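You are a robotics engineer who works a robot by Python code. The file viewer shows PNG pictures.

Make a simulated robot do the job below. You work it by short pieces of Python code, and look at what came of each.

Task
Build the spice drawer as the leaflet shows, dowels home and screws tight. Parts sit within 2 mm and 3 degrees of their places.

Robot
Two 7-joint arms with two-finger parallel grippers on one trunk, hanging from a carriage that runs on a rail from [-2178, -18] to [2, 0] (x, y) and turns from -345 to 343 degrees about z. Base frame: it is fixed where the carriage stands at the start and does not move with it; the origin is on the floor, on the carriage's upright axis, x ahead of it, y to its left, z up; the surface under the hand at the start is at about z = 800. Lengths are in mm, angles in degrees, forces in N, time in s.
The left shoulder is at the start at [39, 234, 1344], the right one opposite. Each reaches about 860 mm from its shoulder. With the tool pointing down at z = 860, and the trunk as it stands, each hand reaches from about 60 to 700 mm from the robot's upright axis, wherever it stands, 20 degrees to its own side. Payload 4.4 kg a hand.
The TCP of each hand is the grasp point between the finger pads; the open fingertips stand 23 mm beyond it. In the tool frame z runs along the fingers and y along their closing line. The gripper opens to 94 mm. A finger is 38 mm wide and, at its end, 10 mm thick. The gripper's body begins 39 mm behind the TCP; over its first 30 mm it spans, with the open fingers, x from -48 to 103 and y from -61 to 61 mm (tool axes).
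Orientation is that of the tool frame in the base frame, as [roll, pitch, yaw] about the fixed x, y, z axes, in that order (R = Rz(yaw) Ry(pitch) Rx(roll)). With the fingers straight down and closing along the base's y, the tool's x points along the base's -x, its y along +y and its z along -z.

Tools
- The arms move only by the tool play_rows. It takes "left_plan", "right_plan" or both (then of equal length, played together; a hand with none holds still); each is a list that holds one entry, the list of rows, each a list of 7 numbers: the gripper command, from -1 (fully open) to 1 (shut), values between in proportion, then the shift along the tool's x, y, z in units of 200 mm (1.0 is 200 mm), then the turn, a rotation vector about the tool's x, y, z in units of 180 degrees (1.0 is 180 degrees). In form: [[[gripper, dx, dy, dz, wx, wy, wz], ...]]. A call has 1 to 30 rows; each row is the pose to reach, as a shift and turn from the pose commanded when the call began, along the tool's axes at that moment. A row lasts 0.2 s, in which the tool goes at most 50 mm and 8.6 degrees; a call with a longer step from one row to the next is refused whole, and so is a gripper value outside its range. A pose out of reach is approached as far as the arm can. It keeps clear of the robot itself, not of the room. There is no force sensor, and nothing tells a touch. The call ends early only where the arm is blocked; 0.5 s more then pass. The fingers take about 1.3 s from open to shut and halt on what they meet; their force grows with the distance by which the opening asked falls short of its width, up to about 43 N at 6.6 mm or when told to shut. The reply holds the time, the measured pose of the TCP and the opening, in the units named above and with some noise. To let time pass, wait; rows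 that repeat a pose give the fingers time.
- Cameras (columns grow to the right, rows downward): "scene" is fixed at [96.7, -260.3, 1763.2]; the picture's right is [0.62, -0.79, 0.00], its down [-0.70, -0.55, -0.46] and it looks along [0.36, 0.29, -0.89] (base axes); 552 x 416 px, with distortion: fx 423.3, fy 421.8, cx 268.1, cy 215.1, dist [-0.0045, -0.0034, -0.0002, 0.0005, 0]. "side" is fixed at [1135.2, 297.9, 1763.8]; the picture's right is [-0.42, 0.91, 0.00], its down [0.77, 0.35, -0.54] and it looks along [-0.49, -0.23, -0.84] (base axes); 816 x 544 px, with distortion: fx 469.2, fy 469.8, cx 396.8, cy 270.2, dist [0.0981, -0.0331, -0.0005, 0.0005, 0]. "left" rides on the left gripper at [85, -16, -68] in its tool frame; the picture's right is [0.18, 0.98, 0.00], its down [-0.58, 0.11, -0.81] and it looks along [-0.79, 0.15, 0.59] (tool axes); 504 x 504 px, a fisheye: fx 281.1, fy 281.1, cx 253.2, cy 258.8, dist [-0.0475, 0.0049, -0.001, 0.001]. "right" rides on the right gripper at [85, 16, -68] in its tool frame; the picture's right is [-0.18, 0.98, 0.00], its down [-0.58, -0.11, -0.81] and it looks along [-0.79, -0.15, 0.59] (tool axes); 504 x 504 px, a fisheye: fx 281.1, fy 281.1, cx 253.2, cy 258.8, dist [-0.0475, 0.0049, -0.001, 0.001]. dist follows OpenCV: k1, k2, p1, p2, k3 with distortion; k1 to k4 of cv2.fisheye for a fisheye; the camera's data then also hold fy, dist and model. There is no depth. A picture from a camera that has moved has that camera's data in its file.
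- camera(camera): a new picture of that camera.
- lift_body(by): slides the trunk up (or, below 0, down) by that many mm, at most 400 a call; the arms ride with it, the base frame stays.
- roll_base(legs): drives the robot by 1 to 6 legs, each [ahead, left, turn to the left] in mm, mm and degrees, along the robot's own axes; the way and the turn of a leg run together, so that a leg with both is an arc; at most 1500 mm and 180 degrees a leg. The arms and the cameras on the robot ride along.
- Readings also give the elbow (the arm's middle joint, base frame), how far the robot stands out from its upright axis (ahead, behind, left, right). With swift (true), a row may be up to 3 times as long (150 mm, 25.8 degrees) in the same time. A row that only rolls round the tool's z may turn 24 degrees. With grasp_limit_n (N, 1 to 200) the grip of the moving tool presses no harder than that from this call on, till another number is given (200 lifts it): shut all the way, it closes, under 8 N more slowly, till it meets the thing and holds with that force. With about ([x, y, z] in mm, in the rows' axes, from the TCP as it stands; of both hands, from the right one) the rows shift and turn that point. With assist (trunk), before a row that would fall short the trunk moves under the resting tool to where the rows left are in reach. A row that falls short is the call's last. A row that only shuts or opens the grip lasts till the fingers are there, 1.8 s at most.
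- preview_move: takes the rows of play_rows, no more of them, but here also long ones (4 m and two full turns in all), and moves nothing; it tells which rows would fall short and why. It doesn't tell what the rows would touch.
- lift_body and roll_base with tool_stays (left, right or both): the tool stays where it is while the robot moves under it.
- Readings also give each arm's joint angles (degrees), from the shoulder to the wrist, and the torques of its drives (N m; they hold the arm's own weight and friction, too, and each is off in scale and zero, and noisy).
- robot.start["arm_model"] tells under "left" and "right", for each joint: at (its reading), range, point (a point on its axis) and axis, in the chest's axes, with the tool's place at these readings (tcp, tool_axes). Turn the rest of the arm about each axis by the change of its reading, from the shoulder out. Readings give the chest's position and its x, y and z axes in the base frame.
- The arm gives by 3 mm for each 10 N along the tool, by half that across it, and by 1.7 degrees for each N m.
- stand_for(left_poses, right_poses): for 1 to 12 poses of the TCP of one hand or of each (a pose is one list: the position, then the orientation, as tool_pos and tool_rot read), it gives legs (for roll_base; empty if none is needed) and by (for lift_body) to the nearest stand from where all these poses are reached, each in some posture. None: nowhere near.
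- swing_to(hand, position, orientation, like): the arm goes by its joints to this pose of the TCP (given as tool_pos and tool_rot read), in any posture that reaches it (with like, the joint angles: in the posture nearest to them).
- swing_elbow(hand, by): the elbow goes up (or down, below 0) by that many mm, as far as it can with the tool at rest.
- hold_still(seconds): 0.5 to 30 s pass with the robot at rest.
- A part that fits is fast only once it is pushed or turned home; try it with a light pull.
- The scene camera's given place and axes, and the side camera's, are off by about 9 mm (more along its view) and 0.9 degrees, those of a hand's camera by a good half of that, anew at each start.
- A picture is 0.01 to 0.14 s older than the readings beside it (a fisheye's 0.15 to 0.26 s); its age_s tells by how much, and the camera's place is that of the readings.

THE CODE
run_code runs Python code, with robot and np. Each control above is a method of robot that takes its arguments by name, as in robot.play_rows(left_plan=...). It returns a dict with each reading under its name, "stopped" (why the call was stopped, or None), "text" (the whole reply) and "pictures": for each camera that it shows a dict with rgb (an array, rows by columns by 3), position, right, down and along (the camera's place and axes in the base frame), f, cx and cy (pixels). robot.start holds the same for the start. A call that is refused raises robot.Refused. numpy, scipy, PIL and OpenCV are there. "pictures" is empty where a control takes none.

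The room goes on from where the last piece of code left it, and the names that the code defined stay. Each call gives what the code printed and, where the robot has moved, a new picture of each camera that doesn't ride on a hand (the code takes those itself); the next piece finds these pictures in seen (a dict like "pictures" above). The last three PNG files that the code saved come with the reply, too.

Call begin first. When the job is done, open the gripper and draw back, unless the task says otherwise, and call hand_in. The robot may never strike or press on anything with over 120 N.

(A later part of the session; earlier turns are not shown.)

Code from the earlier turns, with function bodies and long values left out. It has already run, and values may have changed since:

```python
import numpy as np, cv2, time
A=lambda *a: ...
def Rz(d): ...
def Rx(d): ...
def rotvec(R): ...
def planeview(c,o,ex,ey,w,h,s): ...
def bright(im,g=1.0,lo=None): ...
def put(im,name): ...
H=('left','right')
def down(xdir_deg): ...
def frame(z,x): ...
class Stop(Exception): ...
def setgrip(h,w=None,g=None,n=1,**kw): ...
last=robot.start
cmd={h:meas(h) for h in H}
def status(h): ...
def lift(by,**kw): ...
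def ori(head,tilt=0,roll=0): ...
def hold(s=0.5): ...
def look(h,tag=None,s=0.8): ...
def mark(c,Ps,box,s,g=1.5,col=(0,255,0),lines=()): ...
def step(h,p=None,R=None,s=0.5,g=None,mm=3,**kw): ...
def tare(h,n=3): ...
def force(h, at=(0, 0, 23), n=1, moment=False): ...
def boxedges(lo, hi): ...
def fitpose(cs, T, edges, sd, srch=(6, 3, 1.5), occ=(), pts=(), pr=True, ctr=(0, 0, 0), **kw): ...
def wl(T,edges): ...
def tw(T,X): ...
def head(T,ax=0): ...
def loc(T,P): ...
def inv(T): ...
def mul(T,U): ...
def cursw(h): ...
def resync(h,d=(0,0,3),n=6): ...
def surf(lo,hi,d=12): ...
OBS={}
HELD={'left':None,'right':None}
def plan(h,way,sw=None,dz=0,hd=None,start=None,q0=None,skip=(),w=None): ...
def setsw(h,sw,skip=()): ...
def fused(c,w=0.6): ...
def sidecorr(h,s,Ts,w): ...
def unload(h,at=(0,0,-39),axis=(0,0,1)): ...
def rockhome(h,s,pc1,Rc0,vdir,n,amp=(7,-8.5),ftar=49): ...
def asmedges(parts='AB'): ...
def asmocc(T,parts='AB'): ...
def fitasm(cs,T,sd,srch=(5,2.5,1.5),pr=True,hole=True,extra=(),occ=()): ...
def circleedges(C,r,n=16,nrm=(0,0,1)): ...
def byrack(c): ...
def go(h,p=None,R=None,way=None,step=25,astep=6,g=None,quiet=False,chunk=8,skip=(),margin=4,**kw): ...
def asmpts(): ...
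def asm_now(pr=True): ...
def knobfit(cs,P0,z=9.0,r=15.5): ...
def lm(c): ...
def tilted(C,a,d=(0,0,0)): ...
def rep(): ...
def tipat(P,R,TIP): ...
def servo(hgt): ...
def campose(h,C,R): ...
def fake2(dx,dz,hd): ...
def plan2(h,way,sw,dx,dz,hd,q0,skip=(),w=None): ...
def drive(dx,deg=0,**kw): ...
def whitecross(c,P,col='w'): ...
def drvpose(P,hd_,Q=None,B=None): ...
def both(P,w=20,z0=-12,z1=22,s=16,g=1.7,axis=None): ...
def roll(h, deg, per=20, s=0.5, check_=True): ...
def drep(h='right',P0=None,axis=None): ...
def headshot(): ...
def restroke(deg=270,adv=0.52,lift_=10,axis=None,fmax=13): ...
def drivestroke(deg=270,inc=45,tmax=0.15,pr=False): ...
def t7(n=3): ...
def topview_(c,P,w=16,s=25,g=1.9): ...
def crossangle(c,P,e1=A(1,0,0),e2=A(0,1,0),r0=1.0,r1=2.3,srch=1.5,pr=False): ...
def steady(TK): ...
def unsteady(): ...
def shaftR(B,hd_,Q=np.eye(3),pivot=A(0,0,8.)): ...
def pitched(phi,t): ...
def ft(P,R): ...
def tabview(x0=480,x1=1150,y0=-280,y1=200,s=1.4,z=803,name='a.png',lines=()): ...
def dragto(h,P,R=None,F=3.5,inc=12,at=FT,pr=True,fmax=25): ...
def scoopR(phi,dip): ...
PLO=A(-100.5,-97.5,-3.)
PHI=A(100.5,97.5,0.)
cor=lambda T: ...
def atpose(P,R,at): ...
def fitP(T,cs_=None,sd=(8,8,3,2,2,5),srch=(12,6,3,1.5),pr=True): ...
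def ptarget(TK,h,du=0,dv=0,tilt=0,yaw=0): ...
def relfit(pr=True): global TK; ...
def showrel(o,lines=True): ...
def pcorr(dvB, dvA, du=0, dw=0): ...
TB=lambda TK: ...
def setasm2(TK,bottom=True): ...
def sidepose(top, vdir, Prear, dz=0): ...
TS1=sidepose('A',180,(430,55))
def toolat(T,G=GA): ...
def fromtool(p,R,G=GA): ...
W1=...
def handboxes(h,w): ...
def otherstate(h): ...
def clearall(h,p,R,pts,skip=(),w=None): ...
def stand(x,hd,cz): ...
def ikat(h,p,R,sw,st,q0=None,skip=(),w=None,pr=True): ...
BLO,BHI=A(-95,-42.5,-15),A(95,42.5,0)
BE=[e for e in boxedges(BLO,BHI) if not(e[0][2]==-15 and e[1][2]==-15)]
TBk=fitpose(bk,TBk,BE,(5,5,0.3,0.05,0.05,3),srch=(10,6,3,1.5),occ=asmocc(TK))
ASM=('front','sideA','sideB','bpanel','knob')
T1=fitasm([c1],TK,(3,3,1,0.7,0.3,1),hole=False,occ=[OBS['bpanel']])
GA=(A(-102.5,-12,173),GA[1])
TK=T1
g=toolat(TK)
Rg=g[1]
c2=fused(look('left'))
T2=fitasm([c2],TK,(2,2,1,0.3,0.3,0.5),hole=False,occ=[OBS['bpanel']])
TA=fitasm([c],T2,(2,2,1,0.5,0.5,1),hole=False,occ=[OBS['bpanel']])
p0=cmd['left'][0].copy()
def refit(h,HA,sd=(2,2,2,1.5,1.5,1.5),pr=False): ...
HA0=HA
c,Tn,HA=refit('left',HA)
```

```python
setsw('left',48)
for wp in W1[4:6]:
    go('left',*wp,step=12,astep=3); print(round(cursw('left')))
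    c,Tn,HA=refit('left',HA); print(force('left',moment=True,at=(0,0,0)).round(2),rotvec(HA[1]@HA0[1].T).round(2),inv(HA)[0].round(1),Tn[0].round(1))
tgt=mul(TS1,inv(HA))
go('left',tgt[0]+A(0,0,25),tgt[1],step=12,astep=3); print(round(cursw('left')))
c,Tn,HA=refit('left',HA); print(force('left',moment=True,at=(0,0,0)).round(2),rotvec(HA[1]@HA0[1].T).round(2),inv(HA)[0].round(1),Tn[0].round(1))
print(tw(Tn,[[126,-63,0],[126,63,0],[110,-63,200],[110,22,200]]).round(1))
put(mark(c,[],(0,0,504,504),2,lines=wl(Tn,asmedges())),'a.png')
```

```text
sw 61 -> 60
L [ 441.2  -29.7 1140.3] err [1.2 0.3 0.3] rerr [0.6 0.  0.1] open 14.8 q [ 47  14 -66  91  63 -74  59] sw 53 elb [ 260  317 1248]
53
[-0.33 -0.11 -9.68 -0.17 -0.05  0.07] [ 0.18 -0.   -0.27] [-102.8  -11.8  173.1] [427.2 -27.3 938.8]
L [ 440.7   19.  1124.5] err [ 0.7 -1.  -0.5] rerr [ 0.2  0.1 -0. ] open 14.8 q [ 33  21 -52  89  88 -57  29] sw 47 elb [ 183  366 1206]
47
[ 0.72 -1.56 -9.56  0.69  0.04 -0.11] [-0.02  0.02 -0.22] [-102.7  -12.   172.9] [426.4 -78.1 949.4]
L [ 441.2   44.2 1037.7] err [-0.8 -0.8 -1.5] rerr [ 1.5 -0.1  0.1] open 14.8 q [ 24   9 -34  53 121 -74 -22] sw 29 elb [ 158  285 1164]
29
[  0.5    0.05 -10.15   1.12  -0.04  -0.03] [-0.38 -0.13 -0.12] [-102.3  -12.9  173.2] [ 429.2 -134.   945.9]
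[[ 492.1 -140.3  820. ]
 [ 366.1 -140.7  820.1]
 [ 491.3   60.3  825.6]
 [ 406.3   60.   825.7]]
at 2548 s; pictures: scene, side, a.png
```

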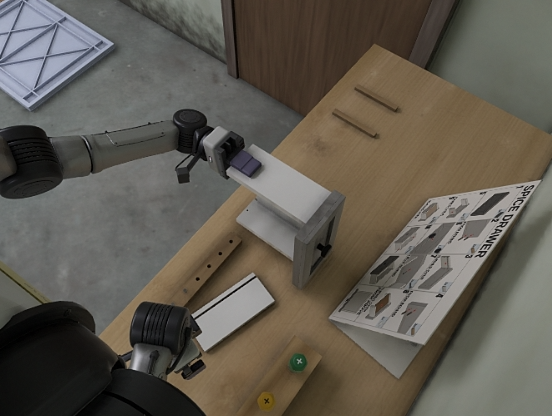

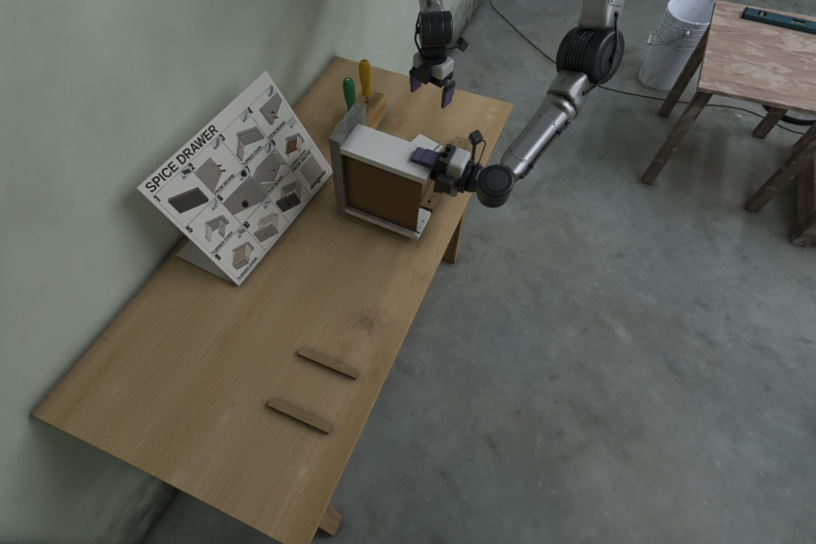

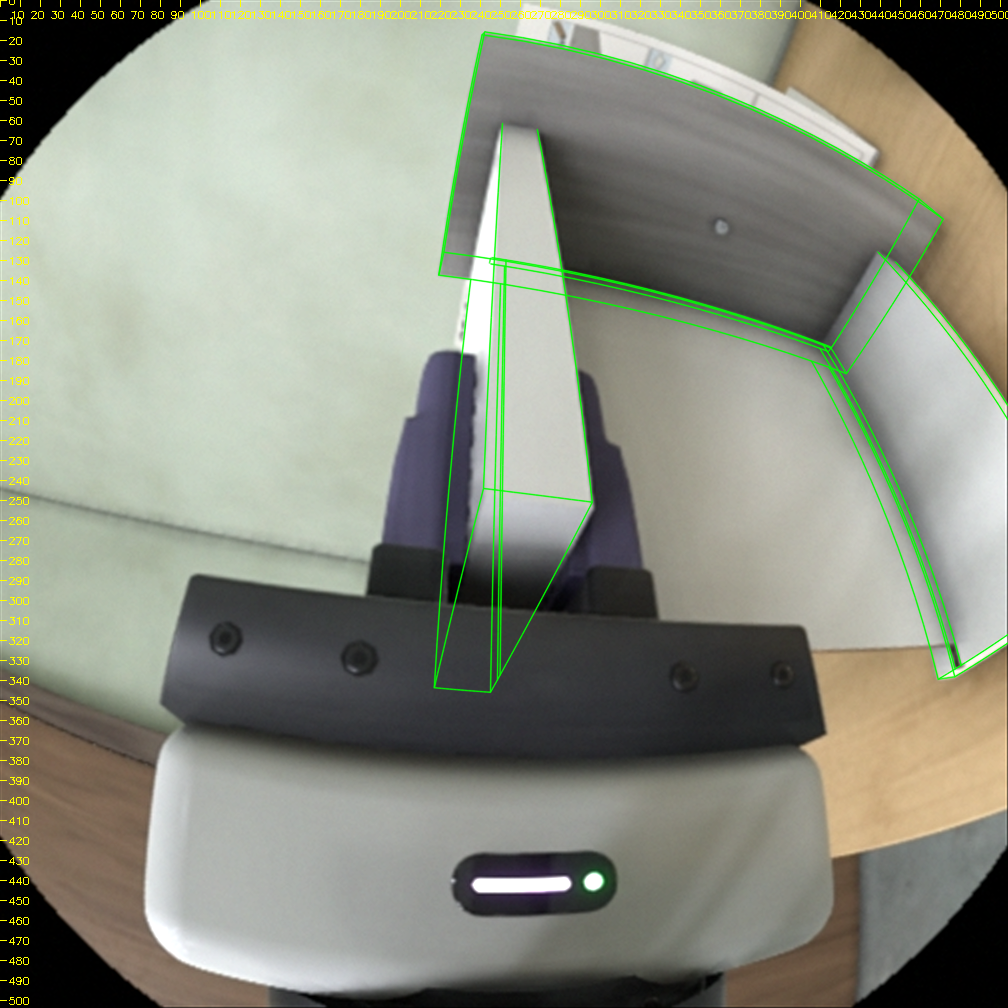

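```python
go('left',cmd['left'][0]+A(0,0,-15),step=6,skip=('table','rack'))
for i in range(12):
    e,w=step('left',cmd['left'][0]+A(0,0,-1.5))
    f=force('left',moment=True,at=(0,0,0),n=2); print(cmd['left'][0][2].round(1),e.round(1),w.round(1),f.round(2))
    if f[2]>-1.0: break
c,Tn,HA=refit('left',HA); print(tw(Tn,[[126,-63,0],[126,63,0],[110,-63,200],[110,22,200]]).round(1))
```

```text
L [ 442.5   43.4 1022.4] err [ 0.5 -1.6 -1.8] rerr [ 1.1  0.  -0. ] open 14.8 q [ 25   7 -34  48 121 -76 -25] sw 28 elb [ 161  277 1168]
1022.7 [ 2.1 -1.2 -0.4] [0.3 0.  0.3] [  4.47  -1.16 -13.19   0.6   -0.09  -0.67]
1021.2 [ 0.5 -0.6  0.3] [0.3 0.1 0.3] [  0.61  -0.25 -10.28   1.11  -0.01  -0.07]
1019.7 [ 1.3 -0.7  1.2] [0.3 0.1 0.3] [ 0.6  -0.62 -9.59  1.23 -0.   -0.04]
1018.2 [ 0.7 -0.8 -0.5] [0.3 0.1 0.3] [  1.32  -0.5  -10.71   1.04  -0.02  -0.18]
1016.7 [ 0.4 -1.   0.5] [0.3 0.1 0.3] [ 0.37  0.13 -9.72  1.2  -0.02 -0.02]
1015.2 [ 1.1 -1.   0.9] [ 0.1 -0.1  0.1] [ 0.93 -0.41 -9.55  1.16  0.01 -0.03]
1013.7 [1.1 0.  0.3] [-0.3  0.1  0.1] [ 1.76  0.03 -9.11  0.81  0.02 -0.2 ]
1012.2 [ 0.5 -1.7  0.9] [-0.4  0.1 -0. ] [ 1.88  0.13 -6.84  0.63  0.01 -0.37]
1010.7 [ 0.  -1.2  3.1] [-0.5 -0.1  0.1] [ 0.85  0.77 -0.92  0.94  0.11 -0.04]
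WARN cmd off [ 0.1 -1.3  3.9]
[[ 492.9 -147.3  801.8]
 [ 366.9 -147.4  801.5]
 [ 492.9   53.3  801. ]
 [ 407.9   53.3  800.8]]
at 2564 s; pictures: scene, side
```

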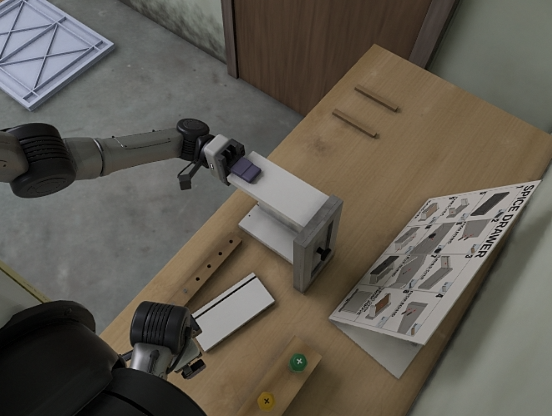

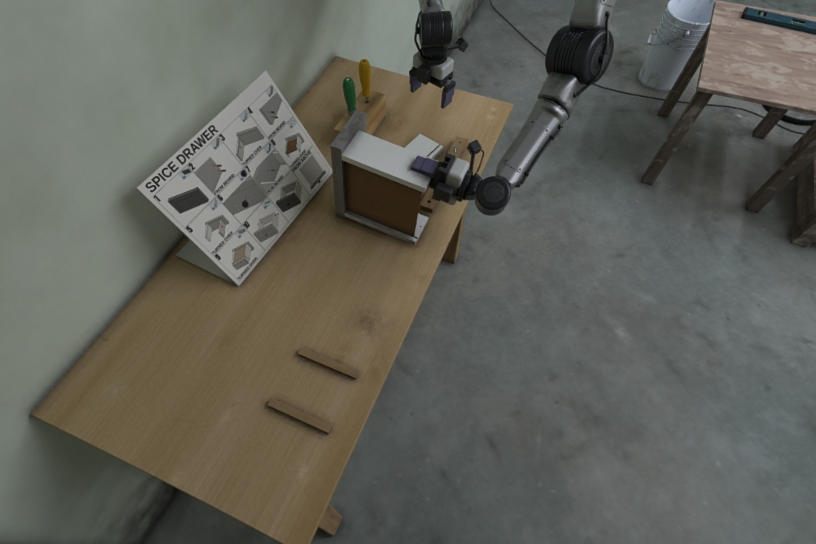

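```python
e,w=step('left',cmd['left'][0]+A(0,0,0.8),Rx(1.0)@cmd['left'][1]); print(e.round(1),w.round(1),force('left',moment=True,at=(0,0,0),n=2).round(2))
setgrip('left',55); hold(0.5); status('left')
HELD['left']=None
c=fused(look('left')); TK=fitasm([c],Tn,(3,3,1,0.5,0.5,1),hole=False,occ=[(TB(Tn),PLO,PHI)])
setasm2(TK)
go('left',cmd['left'][0]+cmd['left'][1]@A(0,0,-75),step=12,skip=('sideA',),margin=2)
c=fused(look('left')); TK=fitasm([c],TK,(3,3,1,0.5,0.5,1),hole=False,occ=[(TB(TK),PLO,PHI)])
print(tw(TK,[[126,-63,0],[126,63,0],[110,-63,200],[110,22,200]]).round(1))
put(mark(c,[],(0,0,504,504),2,lines=wl(TK,asmedges())),'a.png')
```

```text
[ 1.3 -0.5  2.2] [-1.2  0.   0.3] [ 2.5  -0.47 -4.77  0.18 -0.08 -0.17]
L [ 441.5   43.9 1012.1] err [-0.5 -1.1  0.6] rerr [ 0.2 -0.1  0.3] open 54.8 q [ 26   6 -33  44 121 -77 -28] sw 28 elb [ 168  273 1170]
L [ 441.5   44.1 1011.2] err [-0.5 -0.9 -0.3] rerr [ 0.2 -0.1  0.3] open 54.8 q [ 26   6 -33  44 121 -77 -27] sw 28 elb [ 170  274 1170]
asm [ 429.81 -135.79  925.66] head -90.24 up [-0.18 57.11 -4.65] holes 0
L [ 442.   119.  1008.3] err [ 0.5 -0.8  1.4] rerr [ 0.2 -0.1  0.3] open 54.8 q [ 26  12 -33  42 124 -83 -29] sw 36 elb [ 170  310 1177]
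asm [ 430.44 -136.32  925.5 ] head -90.69 up [-0.2  57.11 -4.69] holes 0
[[ 493.3 -146.4  799.8]
 [ 367.3 -146.9  800. ]
 [ 492.6   54.2  799.4]
 [ 407.6   53.9  799.5]]
at 2571 s; pictures: scene, side, a.png
```

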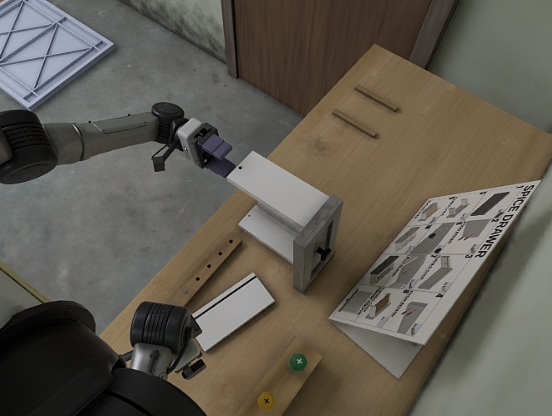

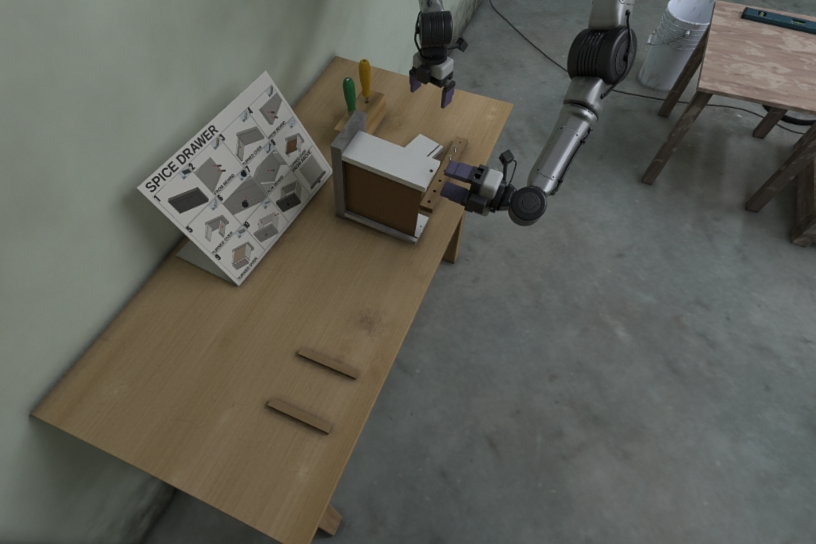

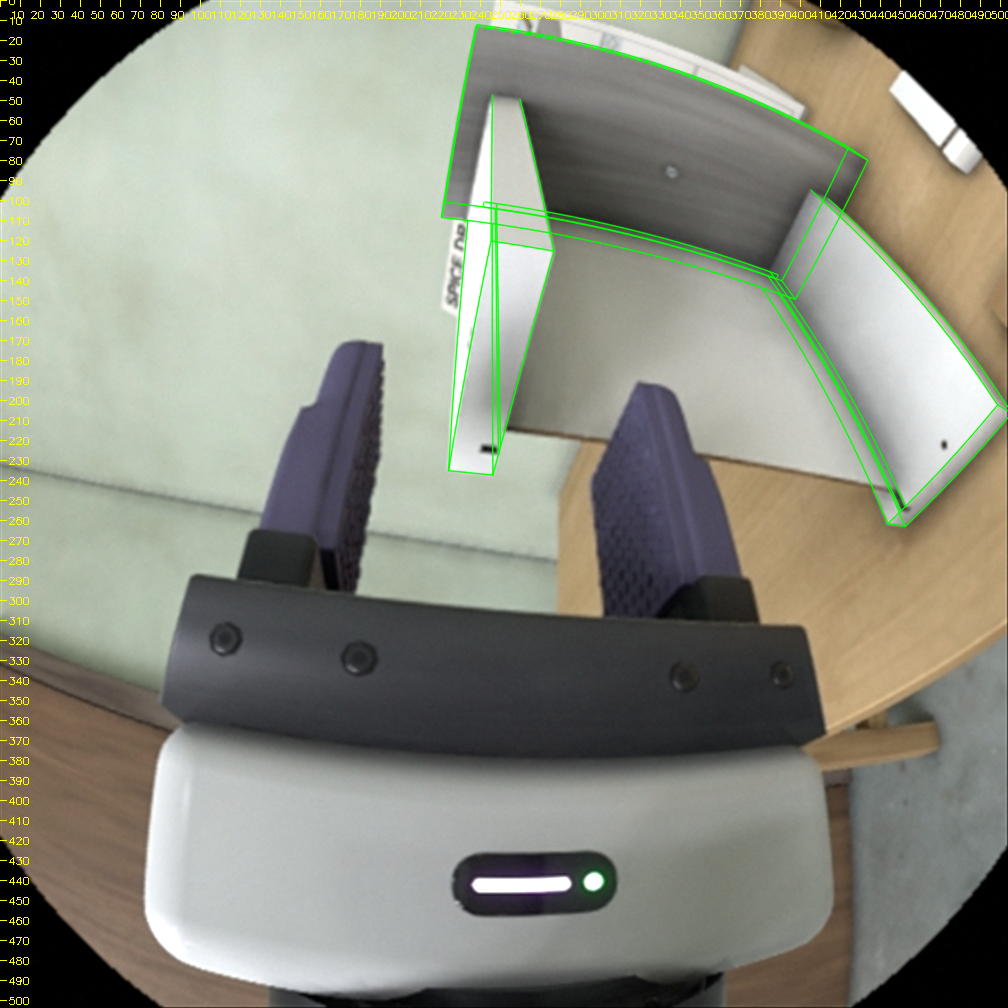

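```python
def onside(T):
    # put the fitted pose on the table: keep place and heading only
    top='B' if T[1][2,0]>0 else 'A'; s=1 if top=='B' else -1
    return sidepose(top,head(T,1),tw(T,(-110*s,0,200))[:2])
TK=onside(TK); setasm2(TK); print(TK[0],head(TK,1),{k:OBS[k][0][0].round() for k in ASM if k in OBS})
OBS['knob']=(TK,A(-16,-16,-44),A(16,16,-26))
BIN=(A(0,-20.5,185),np.diag([1.,-1,-1]))      # the back's place in the drawer's frame
GR_=(A(20,0,8.3),np.diag([-1.,1,-1]))          # right tool in the back's frame
GL_=(A(-35,0,-21),np.stack([A(-1,0,0),A(0,-1,0),A(0,0,1)],1))
S0=dict(dx=0,dz=0,hd=None)
gp=mul(TBk,GR_); print(gp[0],head(gp))
for sw in (0,20): ikat('right',*gp,sw,S0,skip=('back','table'))
for P in ((230,40,1070),(260,60,1080),(270,30,1100)):
    Th=mul((A(P),ori(90,90)),inv(GR_)); gl=mul(Th,GL_)
    for sw in (0,15,35): ikat('right',P,ori(90,90),sw,S0,q0=(0,20,-40,100,90,-50,90))
    for sw in (20,40): ikat('left',*gl,sw,S0,q0=(20,10,-33,60,120,-80,-110))
gi=mul(mul(TK,BIN),GL_); print(gi[0],gi[1].round(2))
for sw in (10,30): ikat('left',*gi,sw,S0,q0=(20,10,-33,60,120,-80,-110))
```

```text
[ 430.28 -136.59  925.6 ] -179.80378826977997 {'front': array([ 430., -137.,  926.]), 'sideA': array([ 430., -128., 1028.]), 'sideB': array([ 430., -145.,  823.]), 'bpanel': array([479., -45., 918.])}
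[253.51 -75.21 822.03] 164.81918854533487
r [254. -75. 822.] sw 0 res 0 q [ -6   3 -29  78   0 -71  49] lim 26 elb [   6. -239. 1121.] fing-rack 29
r [254. -75. 822.] sw 20 res 0 q [  1  13 -47  78  10 -70  63] lim 36 elb [  51. -289. 1127.] arm-yellow 24
r [ 230   40 1070] sw 0 res 0 q [-16   7 -22 102  93 -63  84] lim 30 elb [ -56. -269. 1130.] arm-yellow 58
r [ 230   40 1070] sw 15 res 0 q [-11  16 -34 102 102 -51  82] lim 39 elb [ -20. -323. 1134.] arm-yellow 51
r [ 230   40 1070] sw 35 res 0 q [  0  27 -51 102 120 -35  74] lim 42 elb [  45. -379. 1152.] arm-wall 43
l [ 230.   69. 1125.] sw 20 res 0 q [ -14   17  -18  112  100  -71 -267] lim -95 elb [ -81.  330. 1139.] body-sideA 135
l [ 230.   69. 1125.] sw 40 res 0 q [  -7   31  -34  112  112  -55 -272] lim -100 elb [ -41.  411. 1165.] body-sideA 135
r [ 260   60 1080] sw 0 res 0 q [-11   5 -24 100  91 -62  87] lim 28 elb [ -26. -254. 1124.] arm-front 46
r [ 260   60 1080] sw 15 res 0 q [ -6  14 -35 100 101 -50  86] lim 37 elb [  10. -307. 1129.] arm-front 46
r [ 260   60 1080] sw 35 res 0 q [  5  25 -53 100 119 -35  78] lim 44 elb [  73. -362. 1149.] arm-front 46
l [ 260.   89. 1135.] sw 20 res 0 q [ -11   15  -14  110  101  -76 -264] lim -92 elb [ -59.  325. 1134.] body-sideA 124
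l [ 260.   89. 1135.] sw 40 res 0 q [  -5   30  -29  110  113  -59 -270] lim -98 elb [ -26.  407. 1162.] body-sideA 124
r [ 270   30 1100] sw 0 res 0 q [-13   4 -17 104  90 -69  91] lim 27 elb [ -34. -251. 1125.] arm-front 41
r [ 270   30 1100] sw 15 res 0 q [ -8  14 -28 104  98 -56  90] lim 37 elb [  -3. -310. 1130.] arm-front 41
r [ 270   30 1100] sw 35 res 0 q [  1  26 -45 104 113 -40  84] lim 40 elb [  55. -374. 1151.] arm-front 41
l [ 270.   59. 1155.] sw 20 res 0 q [  -7   16  -20  112   99  -70 -260] lim -88 elb [ -38.  330. 1133.] body-sideA 119
l [ 270.   59. 1155.] sw 40 res 0 q [   1   30  -36  112  112  -53 -266] lim -94 elb [   3.  409. 1163.] body-sideA 119
[450.07  71.61 944.06] [[-0.   -1.    0.  ]
 [ 0.08 -0.   -1.  ]
 [ 1.    0.    0.08]]
l [450.  72. 944.] sw 10 res 32 q [  28    0  -15   24  105  -90 -307] lim -135 elb [ 225.  232. 1208.] fing-bpanel 3
l [450.  72. 944.] sw 30 res 97 q [  28    5   -2   24   92  -84 -307] lim -135 elb [ 223.  272. 1208.] fing-bpanel 3
at 2571 s; pictures: none, as the robot has not moved
```

```python
GJ=(A(-92,0,-21),GL_[1]); gj=mul(mul(TK,BIN),GJ)
HOLE=tw(TK,(-110,-13,192.5)); UP=-TK[1][:,0]; print(HOLE,UP,gj[0])
def best(h,p,R,st,q0,sws,skip=(),w=None):
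    o=[]
    for sw in sws:
        q,pts,e,lim,cl=ikat(h,p,R,sw,st,q0,skip,w,pr=False)
        if e<1.5 and lim>3 and cl>5: o.append((sw,round(lim),round(cl)))
    return o
ALLA=('front','sideA','sideB','bpanel')
for st in ((0,-8,1490),(0,-12,1540),(-40,-12,1490),(0,0,1450)):
    S=stand(*st); print('==',st)
    print('insert',best('left',*gi,S,(20,10,-33,60,120,-80,60),(10,30,50),ALLA))
    print('jig',best('left',*gj,S,(20,10,-33,60,120,-80,60),(10,30,50),ALLA))
    print('drv pick',best('right',(216.5,-255,974),down(181.5),S,(0,10,-20,110,0,-90,30),(-20,0,15,30),('green',),40))
    print('drv lift',best('right',(216.5,-255,1055),down(181.5),S,(0,10,-20,110,0,-90,30),(-20,0,15,30,45),('green',),40))
    print('drive',best('right',HOLE+UP*200,frame(-UP,A(-1,0,0)),S,(60,40,-90,90,60,-80,60),(40,55,70,85,100)))
    print('R screw',best('right',(201,35,855),down(180),S,(0,10,-40,90,0,-80,60),(0,20,40,60),('rscrews',),20))
    print('R place',best('right',HOLE+UP*50,frame(-UP,A(-1,0,0)),S,(60,40,-90,90,60,-80,60),(20,40,55,70,85),(),20))
```

```text
[ 442.59   64.11 1019.9 ] [-0.    0.08  1.  ] [ 450.05   76.16 1000.88]
== (0, -8, 1490)
insert [(10, 26, 50), (30, 33, 50), (50, 23, 50)]
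jig [(10, 28, 45), (30, 38, 45), (50, 26, 45)]
drv pick [(-20, 8, 16), (0, 19, 16), (15, 20, 16), (30, 22, 16)]
drv lift [(-20, 6, 67), (0, 4, 67), (15, 5, 67), (30, 9, 39)]
drive [(55, 5, 173), (70, 14, 179), (85, 18, 179), (100, 16, 179)]
R screw [(0, 24, 15), (20, 28, 15), (40, 28, 15), (60, 25, 15)]
R place [(20, 10, 29), (40, 15, 29), (55, 17, 29), (70, 18, 29), (85, 17, 29)]
== (0, -12, 1540)
insert []
jig [(10, 25, 45), (30, 34, 45), (50, 25, 45)]
drv pick [(-20, 10, 16), (0, 26, 16), (15, 28, 16), (30, 30, 16)]
drv lift [(-20, 9, 67), (0, 12, 67), (15, 14, 67), (30, 17, 45)]
drive [(40, 4, 179), (55, 11, 179), (70, 13, 179), (85, 13, 179), (100, 11, 179)]
R screw [(0, 20, 15), (20, 23, 15), (40, 23, 15), (60, 20, 15)]
R place [(20, 6, 29), (40, 10, 29), (55, 11, 29), (70, 11, 29), (85, 10, 29)]
== (-40, -12, 1490)
insert [(10, 24, 50), (30, 30, 50), (50, 23, 50)]
jig [(10, 26, 45), (30, 36, 45), (50, 25, 45)]
drv pick [(-20, 9, 16), (0, 17, 16), (15, 18, 16), (30, 21, 16)]
drv lift [(-20, 4, 67), (15, 3, 67), (30, 7, 39)]
drive [(55, 9, 179), (70, 11, 179), (85, 11, 179), (100, 10, 179)]
R screw [(0, 19, 15), (20, 23, 15), (40, 25, 15), (60, 22, 15)]
R place [(20, 3, 29), (40, 7, 29), (55, 9, 29), (70, 10, 29), (85, 9, 29)]
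== (0, 0, 1450)
insert [(10, 27, 50), (30, 34, 50), (50, 23, 50)]
jig [(10, 28, 45), (30, 38, 45), (50, 26, 45)]
drv pick [(-20, 3, 16), (0, 14, 16), (15, 15, 16), (30, 15, 16)]
drv lift []
drive [(70, 10, 179), (85, 21, 179), (100, 26, 179)]
R screw [(0, 28, 15), (40, 35, 15), (60, 32, 15)]
R place [(40, 7, 29), (55, 14, 29), (70, 23, 29), (85, 27, 29)]
at 2571 s; pictures: none, as the robot has not moved
```

```python
go('left',A(400,170,1060),cmd['left'][1])
go('left',A(340,160,1080),ori(270,90),astep=7); setgrip('left',g=-1)
go('right',gp[0]+A(0,0,110),gp[1]); print([round(cursw(h)) for h in H])
drive(36,-12,tool_stays='both'); lift(-10,tool_stays='both'); print([round(cursw(h)) for h in H])
for h in H: resync(h)
```

```text
L [ 400.   169.3 1060. ] err [ 0.  -0.7  0. ] rerr [0.3 0.  0.4] open 54.8 q [ 16  24 -29  69 126 -79 -17] sw 43 elb [  97  379 1166]
L [ 341.7  158.4 1081. ] err [ 1.7 -1.6  1. ] rerr [-0.2  0.1 -0.1] open 54.8 q [ 14  38 -46  86 138 -62  70] sw 63 elb [  68  455 1202]
L [ 340.7  158.6 1079.7] err [ 0.7 -1.4 -0.3] rerr [-0.1  0.2  0.1] open 94.0 q [ 14  38 -46  86 138 -62  70] sw 63 elb [  65  452 1199]
R [251.8 -74.5 933.4] err [-1.7  0.7  1.4] rerr [-0.  0. -0.] open 93.5 q [-14  -2 -21 102  -7 -90  39] sw -12 elb [ -45 -209 1127]
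[63, -12]
['time: 2581.2', 'trunk travel left (down, up): [-633.0, 137.0]', 'robot x, y, heading: [-1.7, -4.0, -8.2]', 'stands out: [379.0, 94.0, 587.0, 296.0]', 'chest position: [-4.0, -0.5, 1496.1]', 'chest axes: [[0.9901, -0.1404, 0.0], [0.1404, 0.9901, -0.0001], [0.0, 0.0001, 1.0]]']
L [ 340.8  158.4 1079.8] err [ 0.8 -1.6 -0.2] rerr [ 0.1 -0.  -0.1] open 94.0 q [ -5  49 -35  99 146 -54  60] sw 79 elb [ 108  494 1232]
R [253.9 -76.3 932.7] err [ 0.4 -1.1  0.7] rerr [ 0.  -0.2 -0.3] open 93.5 q [-14  -4 -29 100 -10 -90  35] sw -17 elb [ -52 -190 1126]
L [ 341.   158.5 1080. ] err [ 1.  -1.5  0. ] rerr [ 0.2 -0.1 -0.1] open 94.0 q [ -6  49 -35 100 146 -53  61] sw 79 elb [ 107  498 1229]
R [253.9 -76.3 932.9] err [ 0.4 -1.1  0.9] rerr [ 0.  -0.2 -0.3] open 93.5 q [-14  -4 -29 101 -10 -91  35] sw -17 elb [ -52 -188 1120]
[79, -17]
resync [ 0.76 -1.54  1.66  0.2  -0.09 -0.09] [0.53 0.71 0.43]
resync [ 0.02 -1.    0.31  0.   -0.17 -0.34] [0.39 0.33 0.31]
at 2595 s; pictures: scene, side
```

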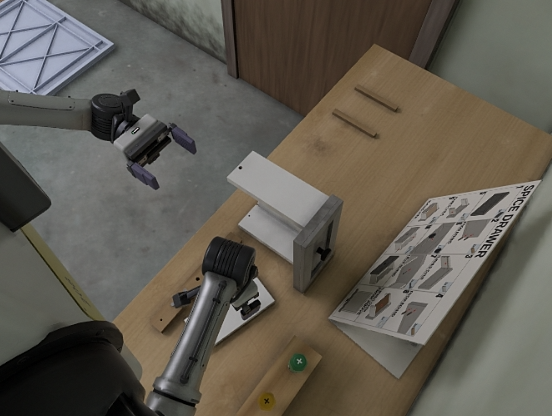

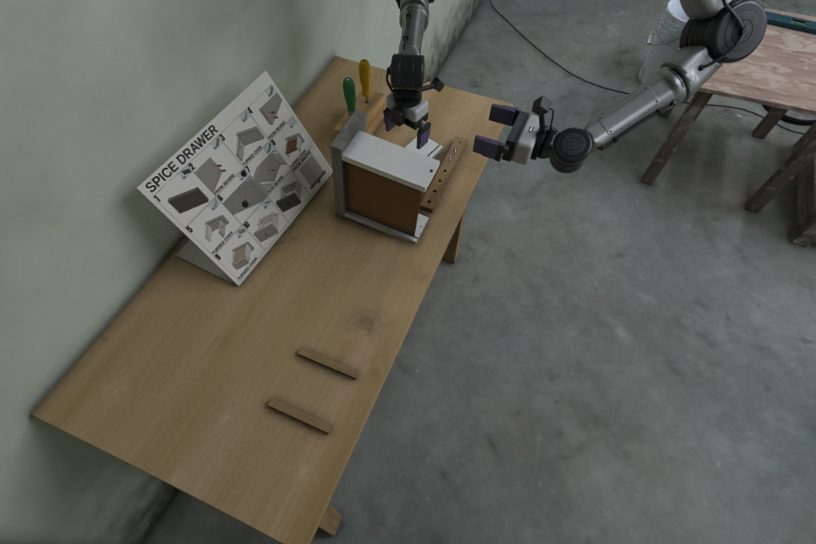

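```python
setsw('left',40)
setgrip('right',g=-1)
b1=fused(look('right'))
Tb=fitpose([b1],TBk,BE,(3,3,1.5,0.05,0.05,1),srch=(5,3,1.5)); print(Tb[0],head(Tb))
gp=mul((A(Tb[0][0],Tb[0][1],815),Rz(head(Tb))),GR_)
go('right',gp[0]+A(0,0,22),gp[1],step=15,skip=('back',))
b2=fused(look('right'))
Tb=fitpose([b2],Tb,BE,(3,3,1.5,0.05,0.05,1),srch=(5,3,1.5)); print(Tb[0],head(Tb)); print(loc(Tb,b2['T'][0]),head(b2['T']))
put(np.hstack([mark(c,[],(0,0,504,504),1.8,lines=wl(Tb,BE)) for c in (b1,b2)]),'a.png')
```

```text
sw 78 -> 40
R [252.9 -75.7 931.8] err [-0.6  0.5 -0.5] rerr [ 0. -0.  0.] open 93.5 q [-14  -4 -29 102 -10 -91  35] sw -17 elb [ -52 -187 1120]
fit d [-0.8   0.52  0.48 -0.   -0.01  0.08] n 103 med px 0.06
[233.41 -69.45 814.21] -15.097671930627852
R [252.8 -74.5 844.8] err [ 0.1  0.2 -0.5] rerr [-0.1 -0.1 -0. ] open 93.5 q [-11  -4 -28  84  -9 -76  36] sw -17 elb [ -32 -188 1116]
fit d [ 0.91 -0.29 -0.06 -0.02 -0.04 -0.05] n 101 med px 0.08
[234.31 -69.73 814.15] -15.15174804566675
[19.08  0.05 30.97] 164.97159940859254
at 2600 s; pictures: scene, side, a.png
```

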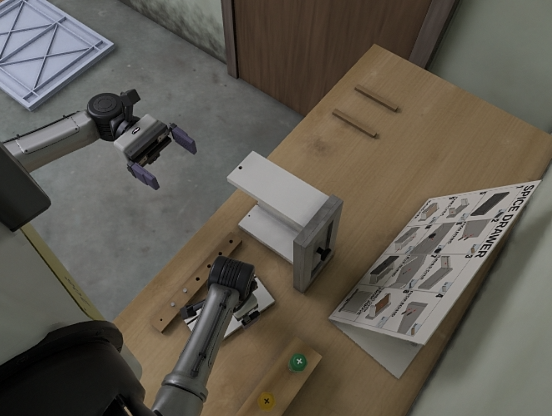

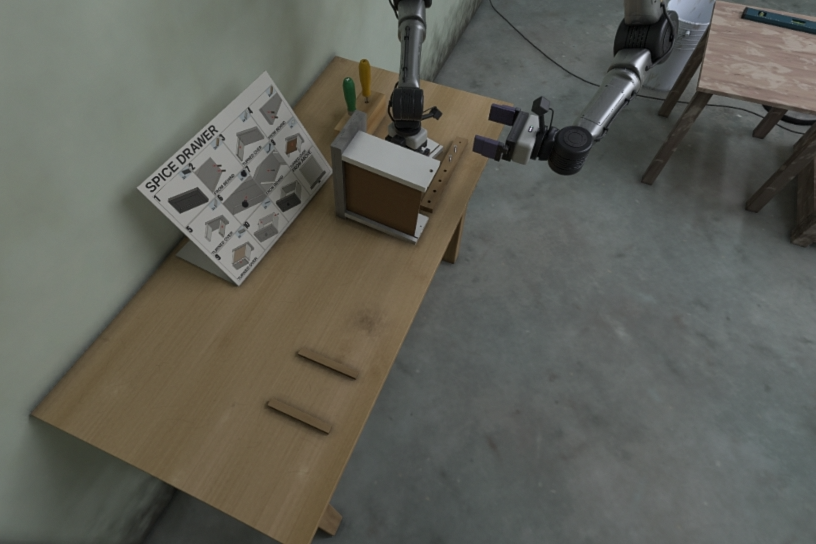

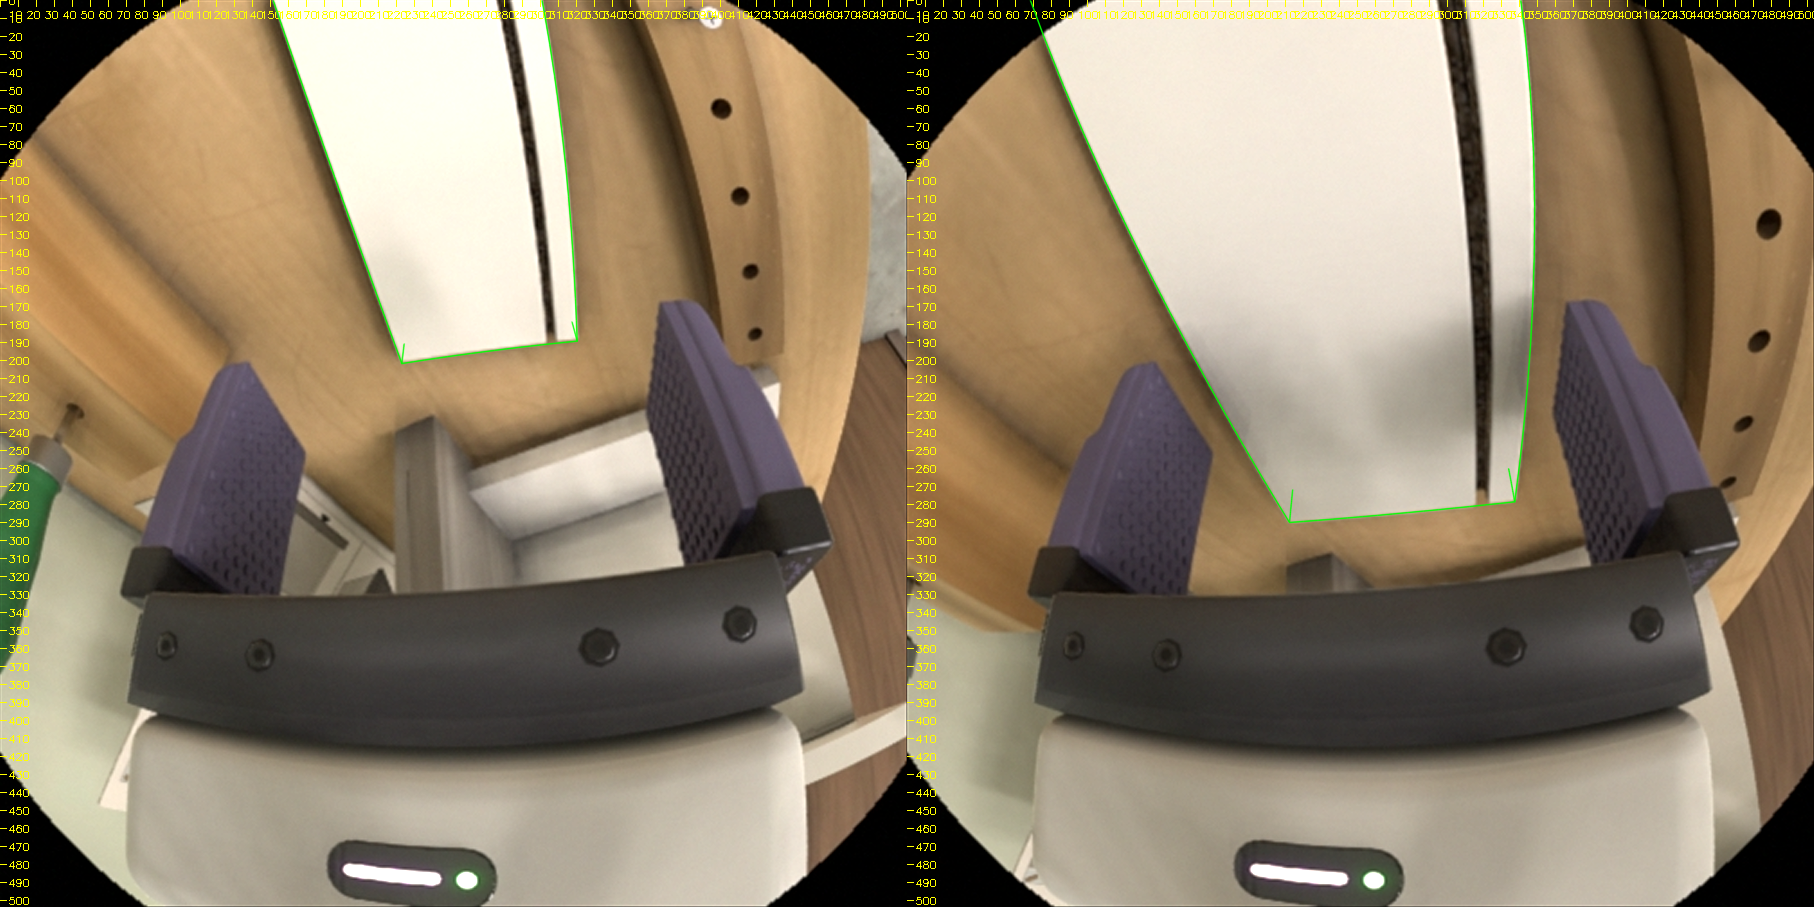

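```python
tare('right')
for z in (836,829,826,824.5):
    e,w=step('right',A(gp[0][0]+0.5,gp[0][1]-0.3,z)); f=force('right'); print(z,e.round(1),f.round(1))
    if f[2]>3: raise Stop('touch')
setgrip('right',g=1); hold(0.5)
OBS.pop('back')
c=fused(look('right')); Tb=fitpose([c],Tb,BE,(2,2,1.5,0.3,0.3,1),srch=(4,2,1.5)); HB=mul(inv(c['T']),Tb); print(inv(HB)[0])
HELD['right']=tw(HB,surf(BLO,BHI,15))
go('right',cmd['right'][0]+A(0,0,40),step=10,skip=('table','rack'),margin=0)
c=fused(look('right')); Tb=fitpose([c],mul(c['T'],HB),BE,(2,2,1.5,0.5,1,1),srch=(4,2,1.5)); HB=mul(inv(c['T']),Tb); print(inv(HB)[0],rotvec(inv(HB)[1]@GR_[1].T),force('right',n=2))
put(mark(c,[],(0,0,504,504),1.8,lines=wl(Tb,BE)),'a.png')
```

```text
836 [-0.1 -0.9  0.1] [ 0.1 -0.3 -0. ]
829 [ 0.9  0.3 -0.9] [-0.  -0.1  0.1]
826 [-0.7  0.9 -0.1] [ 0.  -0.1  0.1]
824.5 [-0.   1.5 -1. ] [ 0.1 -0.   0.2]
R [253.2 -73.4 823.5] err [-0.   1.6 -1. ] rerr [-0.1 -0.1  0.1] open 84.6 q [-10  -5 -28  79  -9 -72  36] sw -17 elb [ -28 -188 1112]
fit d [-0.41  0.56  0.58 -0.16 -0.08  0.11] n 69 med px 0.08
[19.95 -0.23  9.53]
R [251.9 -74.7 865.4] err [-1.3  0.3  0.9] rerr [-0.1 -0.1  0.1] open 84.6 q [-12  -4 -28  88 -10 -80  35] sw -17 elb [ -40 -189 1113]
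fit d [ 0.1   0.04 -0.06 -0.1   0.05  0.01] n 66 med px 0.06
[19.85 -0.32  9.6 ] [0.14 0.1  0.  ] [ 0.28  0.06 -1.67]
at 2611 s; pictures: scene, side, a.png
```

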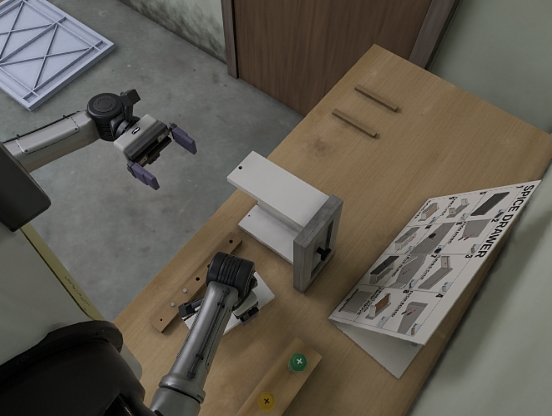

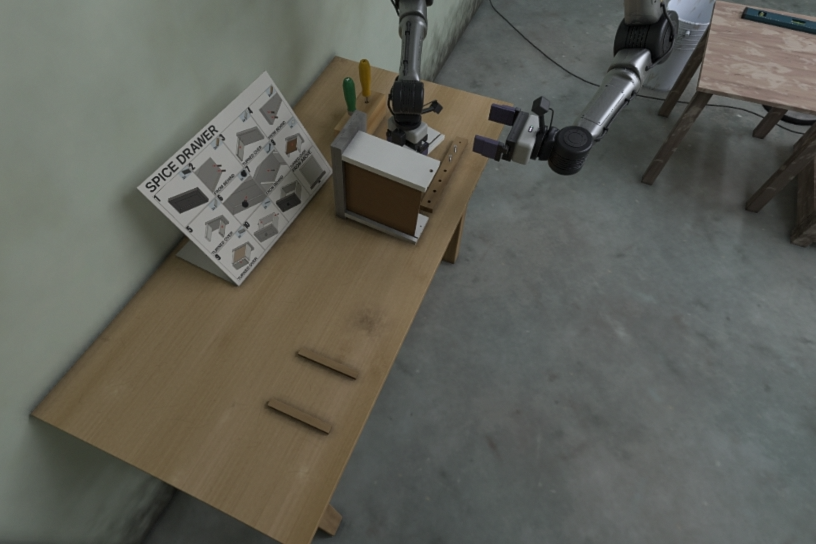

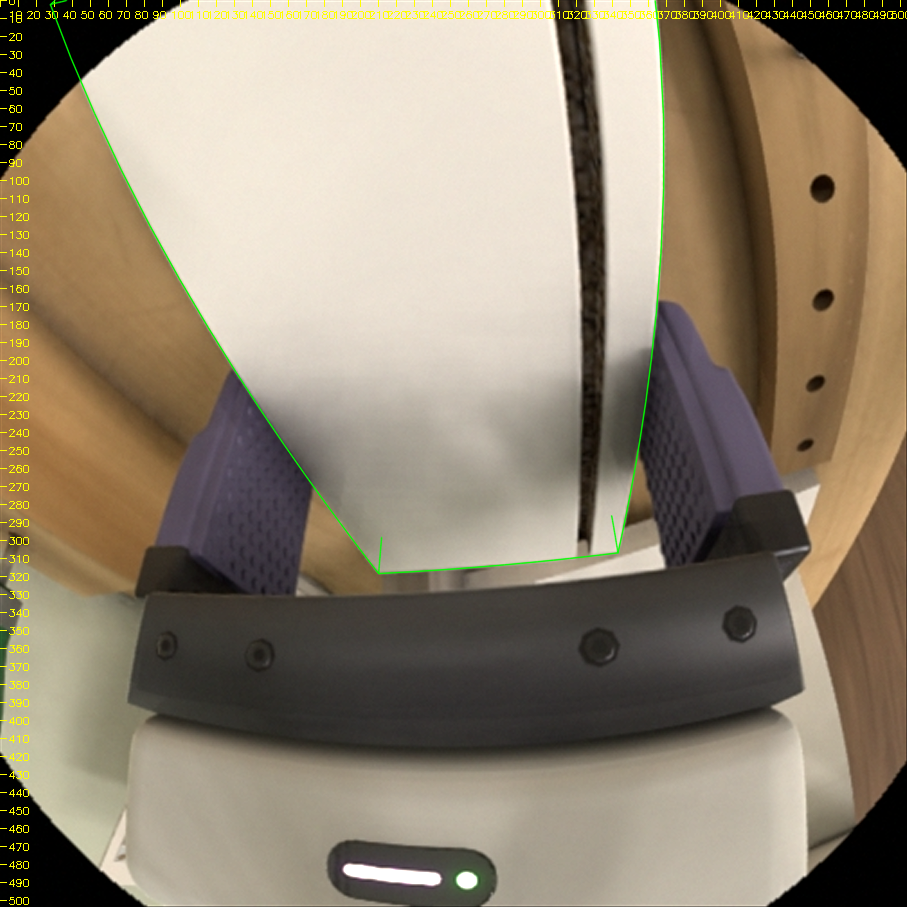

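```python
go('left',A(260,200,1150),ori(270,90))
PH=A(250,35,1070)
WH=[(A(245,-65,920),down(150)),(A(240,-30,960),ori(115,25)),(A(245,10,1020),ori(95,58)),(PH,ori(90,90))]
for sw in (-15,5,25): plan('right',WH,sw=sw)
```

```text
L [ 260.   199.4 1150.1] err [ 0.  -0.6  0.1] rerr [ 0.3 -0.1  0.1] open 94.0 q [-33  28   9 119 119 -76  87] sw 57 elb [ -57  427 1193]
[('held-rscrews', 26), ('held-rack', 38), ('body-front', 45)] res 0 lim [ 50  19 115  37  81  18  76] q [-16  -3 -21 101  83 -78  87]
[('held-rscrews', 26), ('held-rack', 38), ('arm-yellow', 43)] res 0 lim [ 57  31 100  37  70  22  66] q [ -9  10 -35 101  94 -62  87]
[('held-rscrews', 26), ('arm-yellow', 37), ('held-rack', 38)] res 0 lim [67 39 83 37 56 27 57] q [  1  20 -52 101 108 -46  84]
at 2613 s; pictures: scene, side
```

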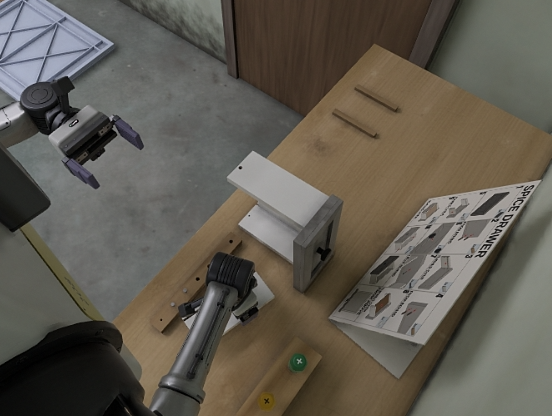

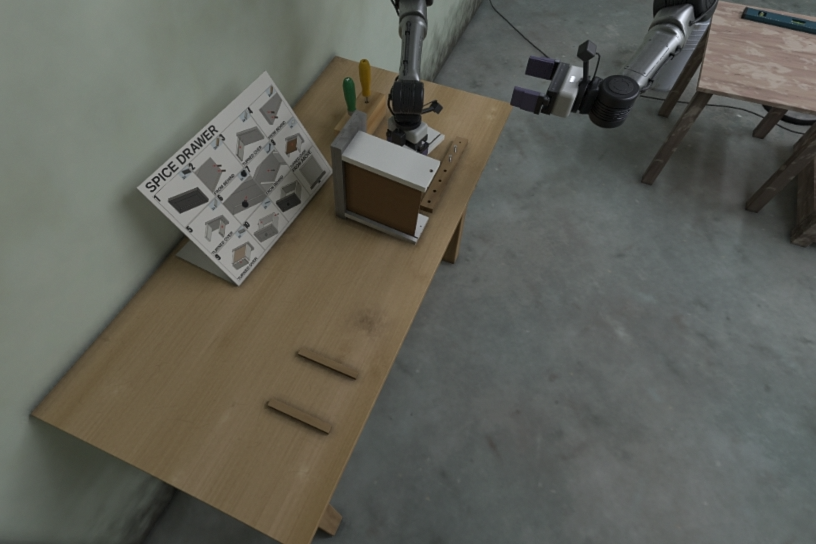

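```python
for wp in WH: go('right',*wp,step=18,astep=5,quiet=True)
status('right')
cr=fused(look('right')); Tb=fitpose([cr],mul(cr['T'],HB),BE,(2,2,1.5,0.5,1,1),srch=(4,2,1.5)); HB=mul(inv(cr['T']),Tb); print(inv(HB)[0])
BEA=boxedges(BLO,BHI)
cl=fused(look('left')); Tbl=fitpose([cl],Tb,BEA,(3,3,3,0.5,0.5,0.5),srch=(5,3,1.5))
go('left',A(250,125,1150),ori(270,85))
cl2=fused(look('left')); Tbl=fitpose([cl2],Tbl,BEA,(3,3,3,0.5,0.5,0.5),srch=(5,3,1.5))
put(np.hstack([mark(c,[],(0,0,504,504),1.8,lines=wl(Tbl,BEA)) for c in (cl,cl2)]),'a.png')
im=planeview(cl2,tw(Tbl,(-95,-47,5)),Tbl[1][:,1],-Tbl[1][:,2],94,25,14); put(bright(im,1.2),'b.png')
```

```text
R [ 249.1   34.5 1068.9] err [-0.9 -0.5 -1.1] rerr [-0.   0.2  0.1] open 84.6 q [-18  -9 -15 101  77 -86  86] sw -24 elb [ -69 -158 1122]
fit d [-0.25  0.3  -1.25  0.48  0.07 -0.21] n 67 med px 0.14
[18.52 -0.01 10.07]
fit d [-0.39 -2.68  1.75 -0.31  0.01 -0.07] n 155 med px 0.1
L [ 250.6  126.2 1149.9] err [ 0.6  1.2 -0.1] rerr [ 0.2 -0.  -0.2] open 94.0 q [-31  25  -1 126 104 -67  95] sw 45 elb [ -52  406 1179]
fit d [-0.22  1.02 -0.4   0.17 -0.05 -0.02] n 157 med px 0.09
at 2624 s; pictures: scene, side, a.png, b.png
```

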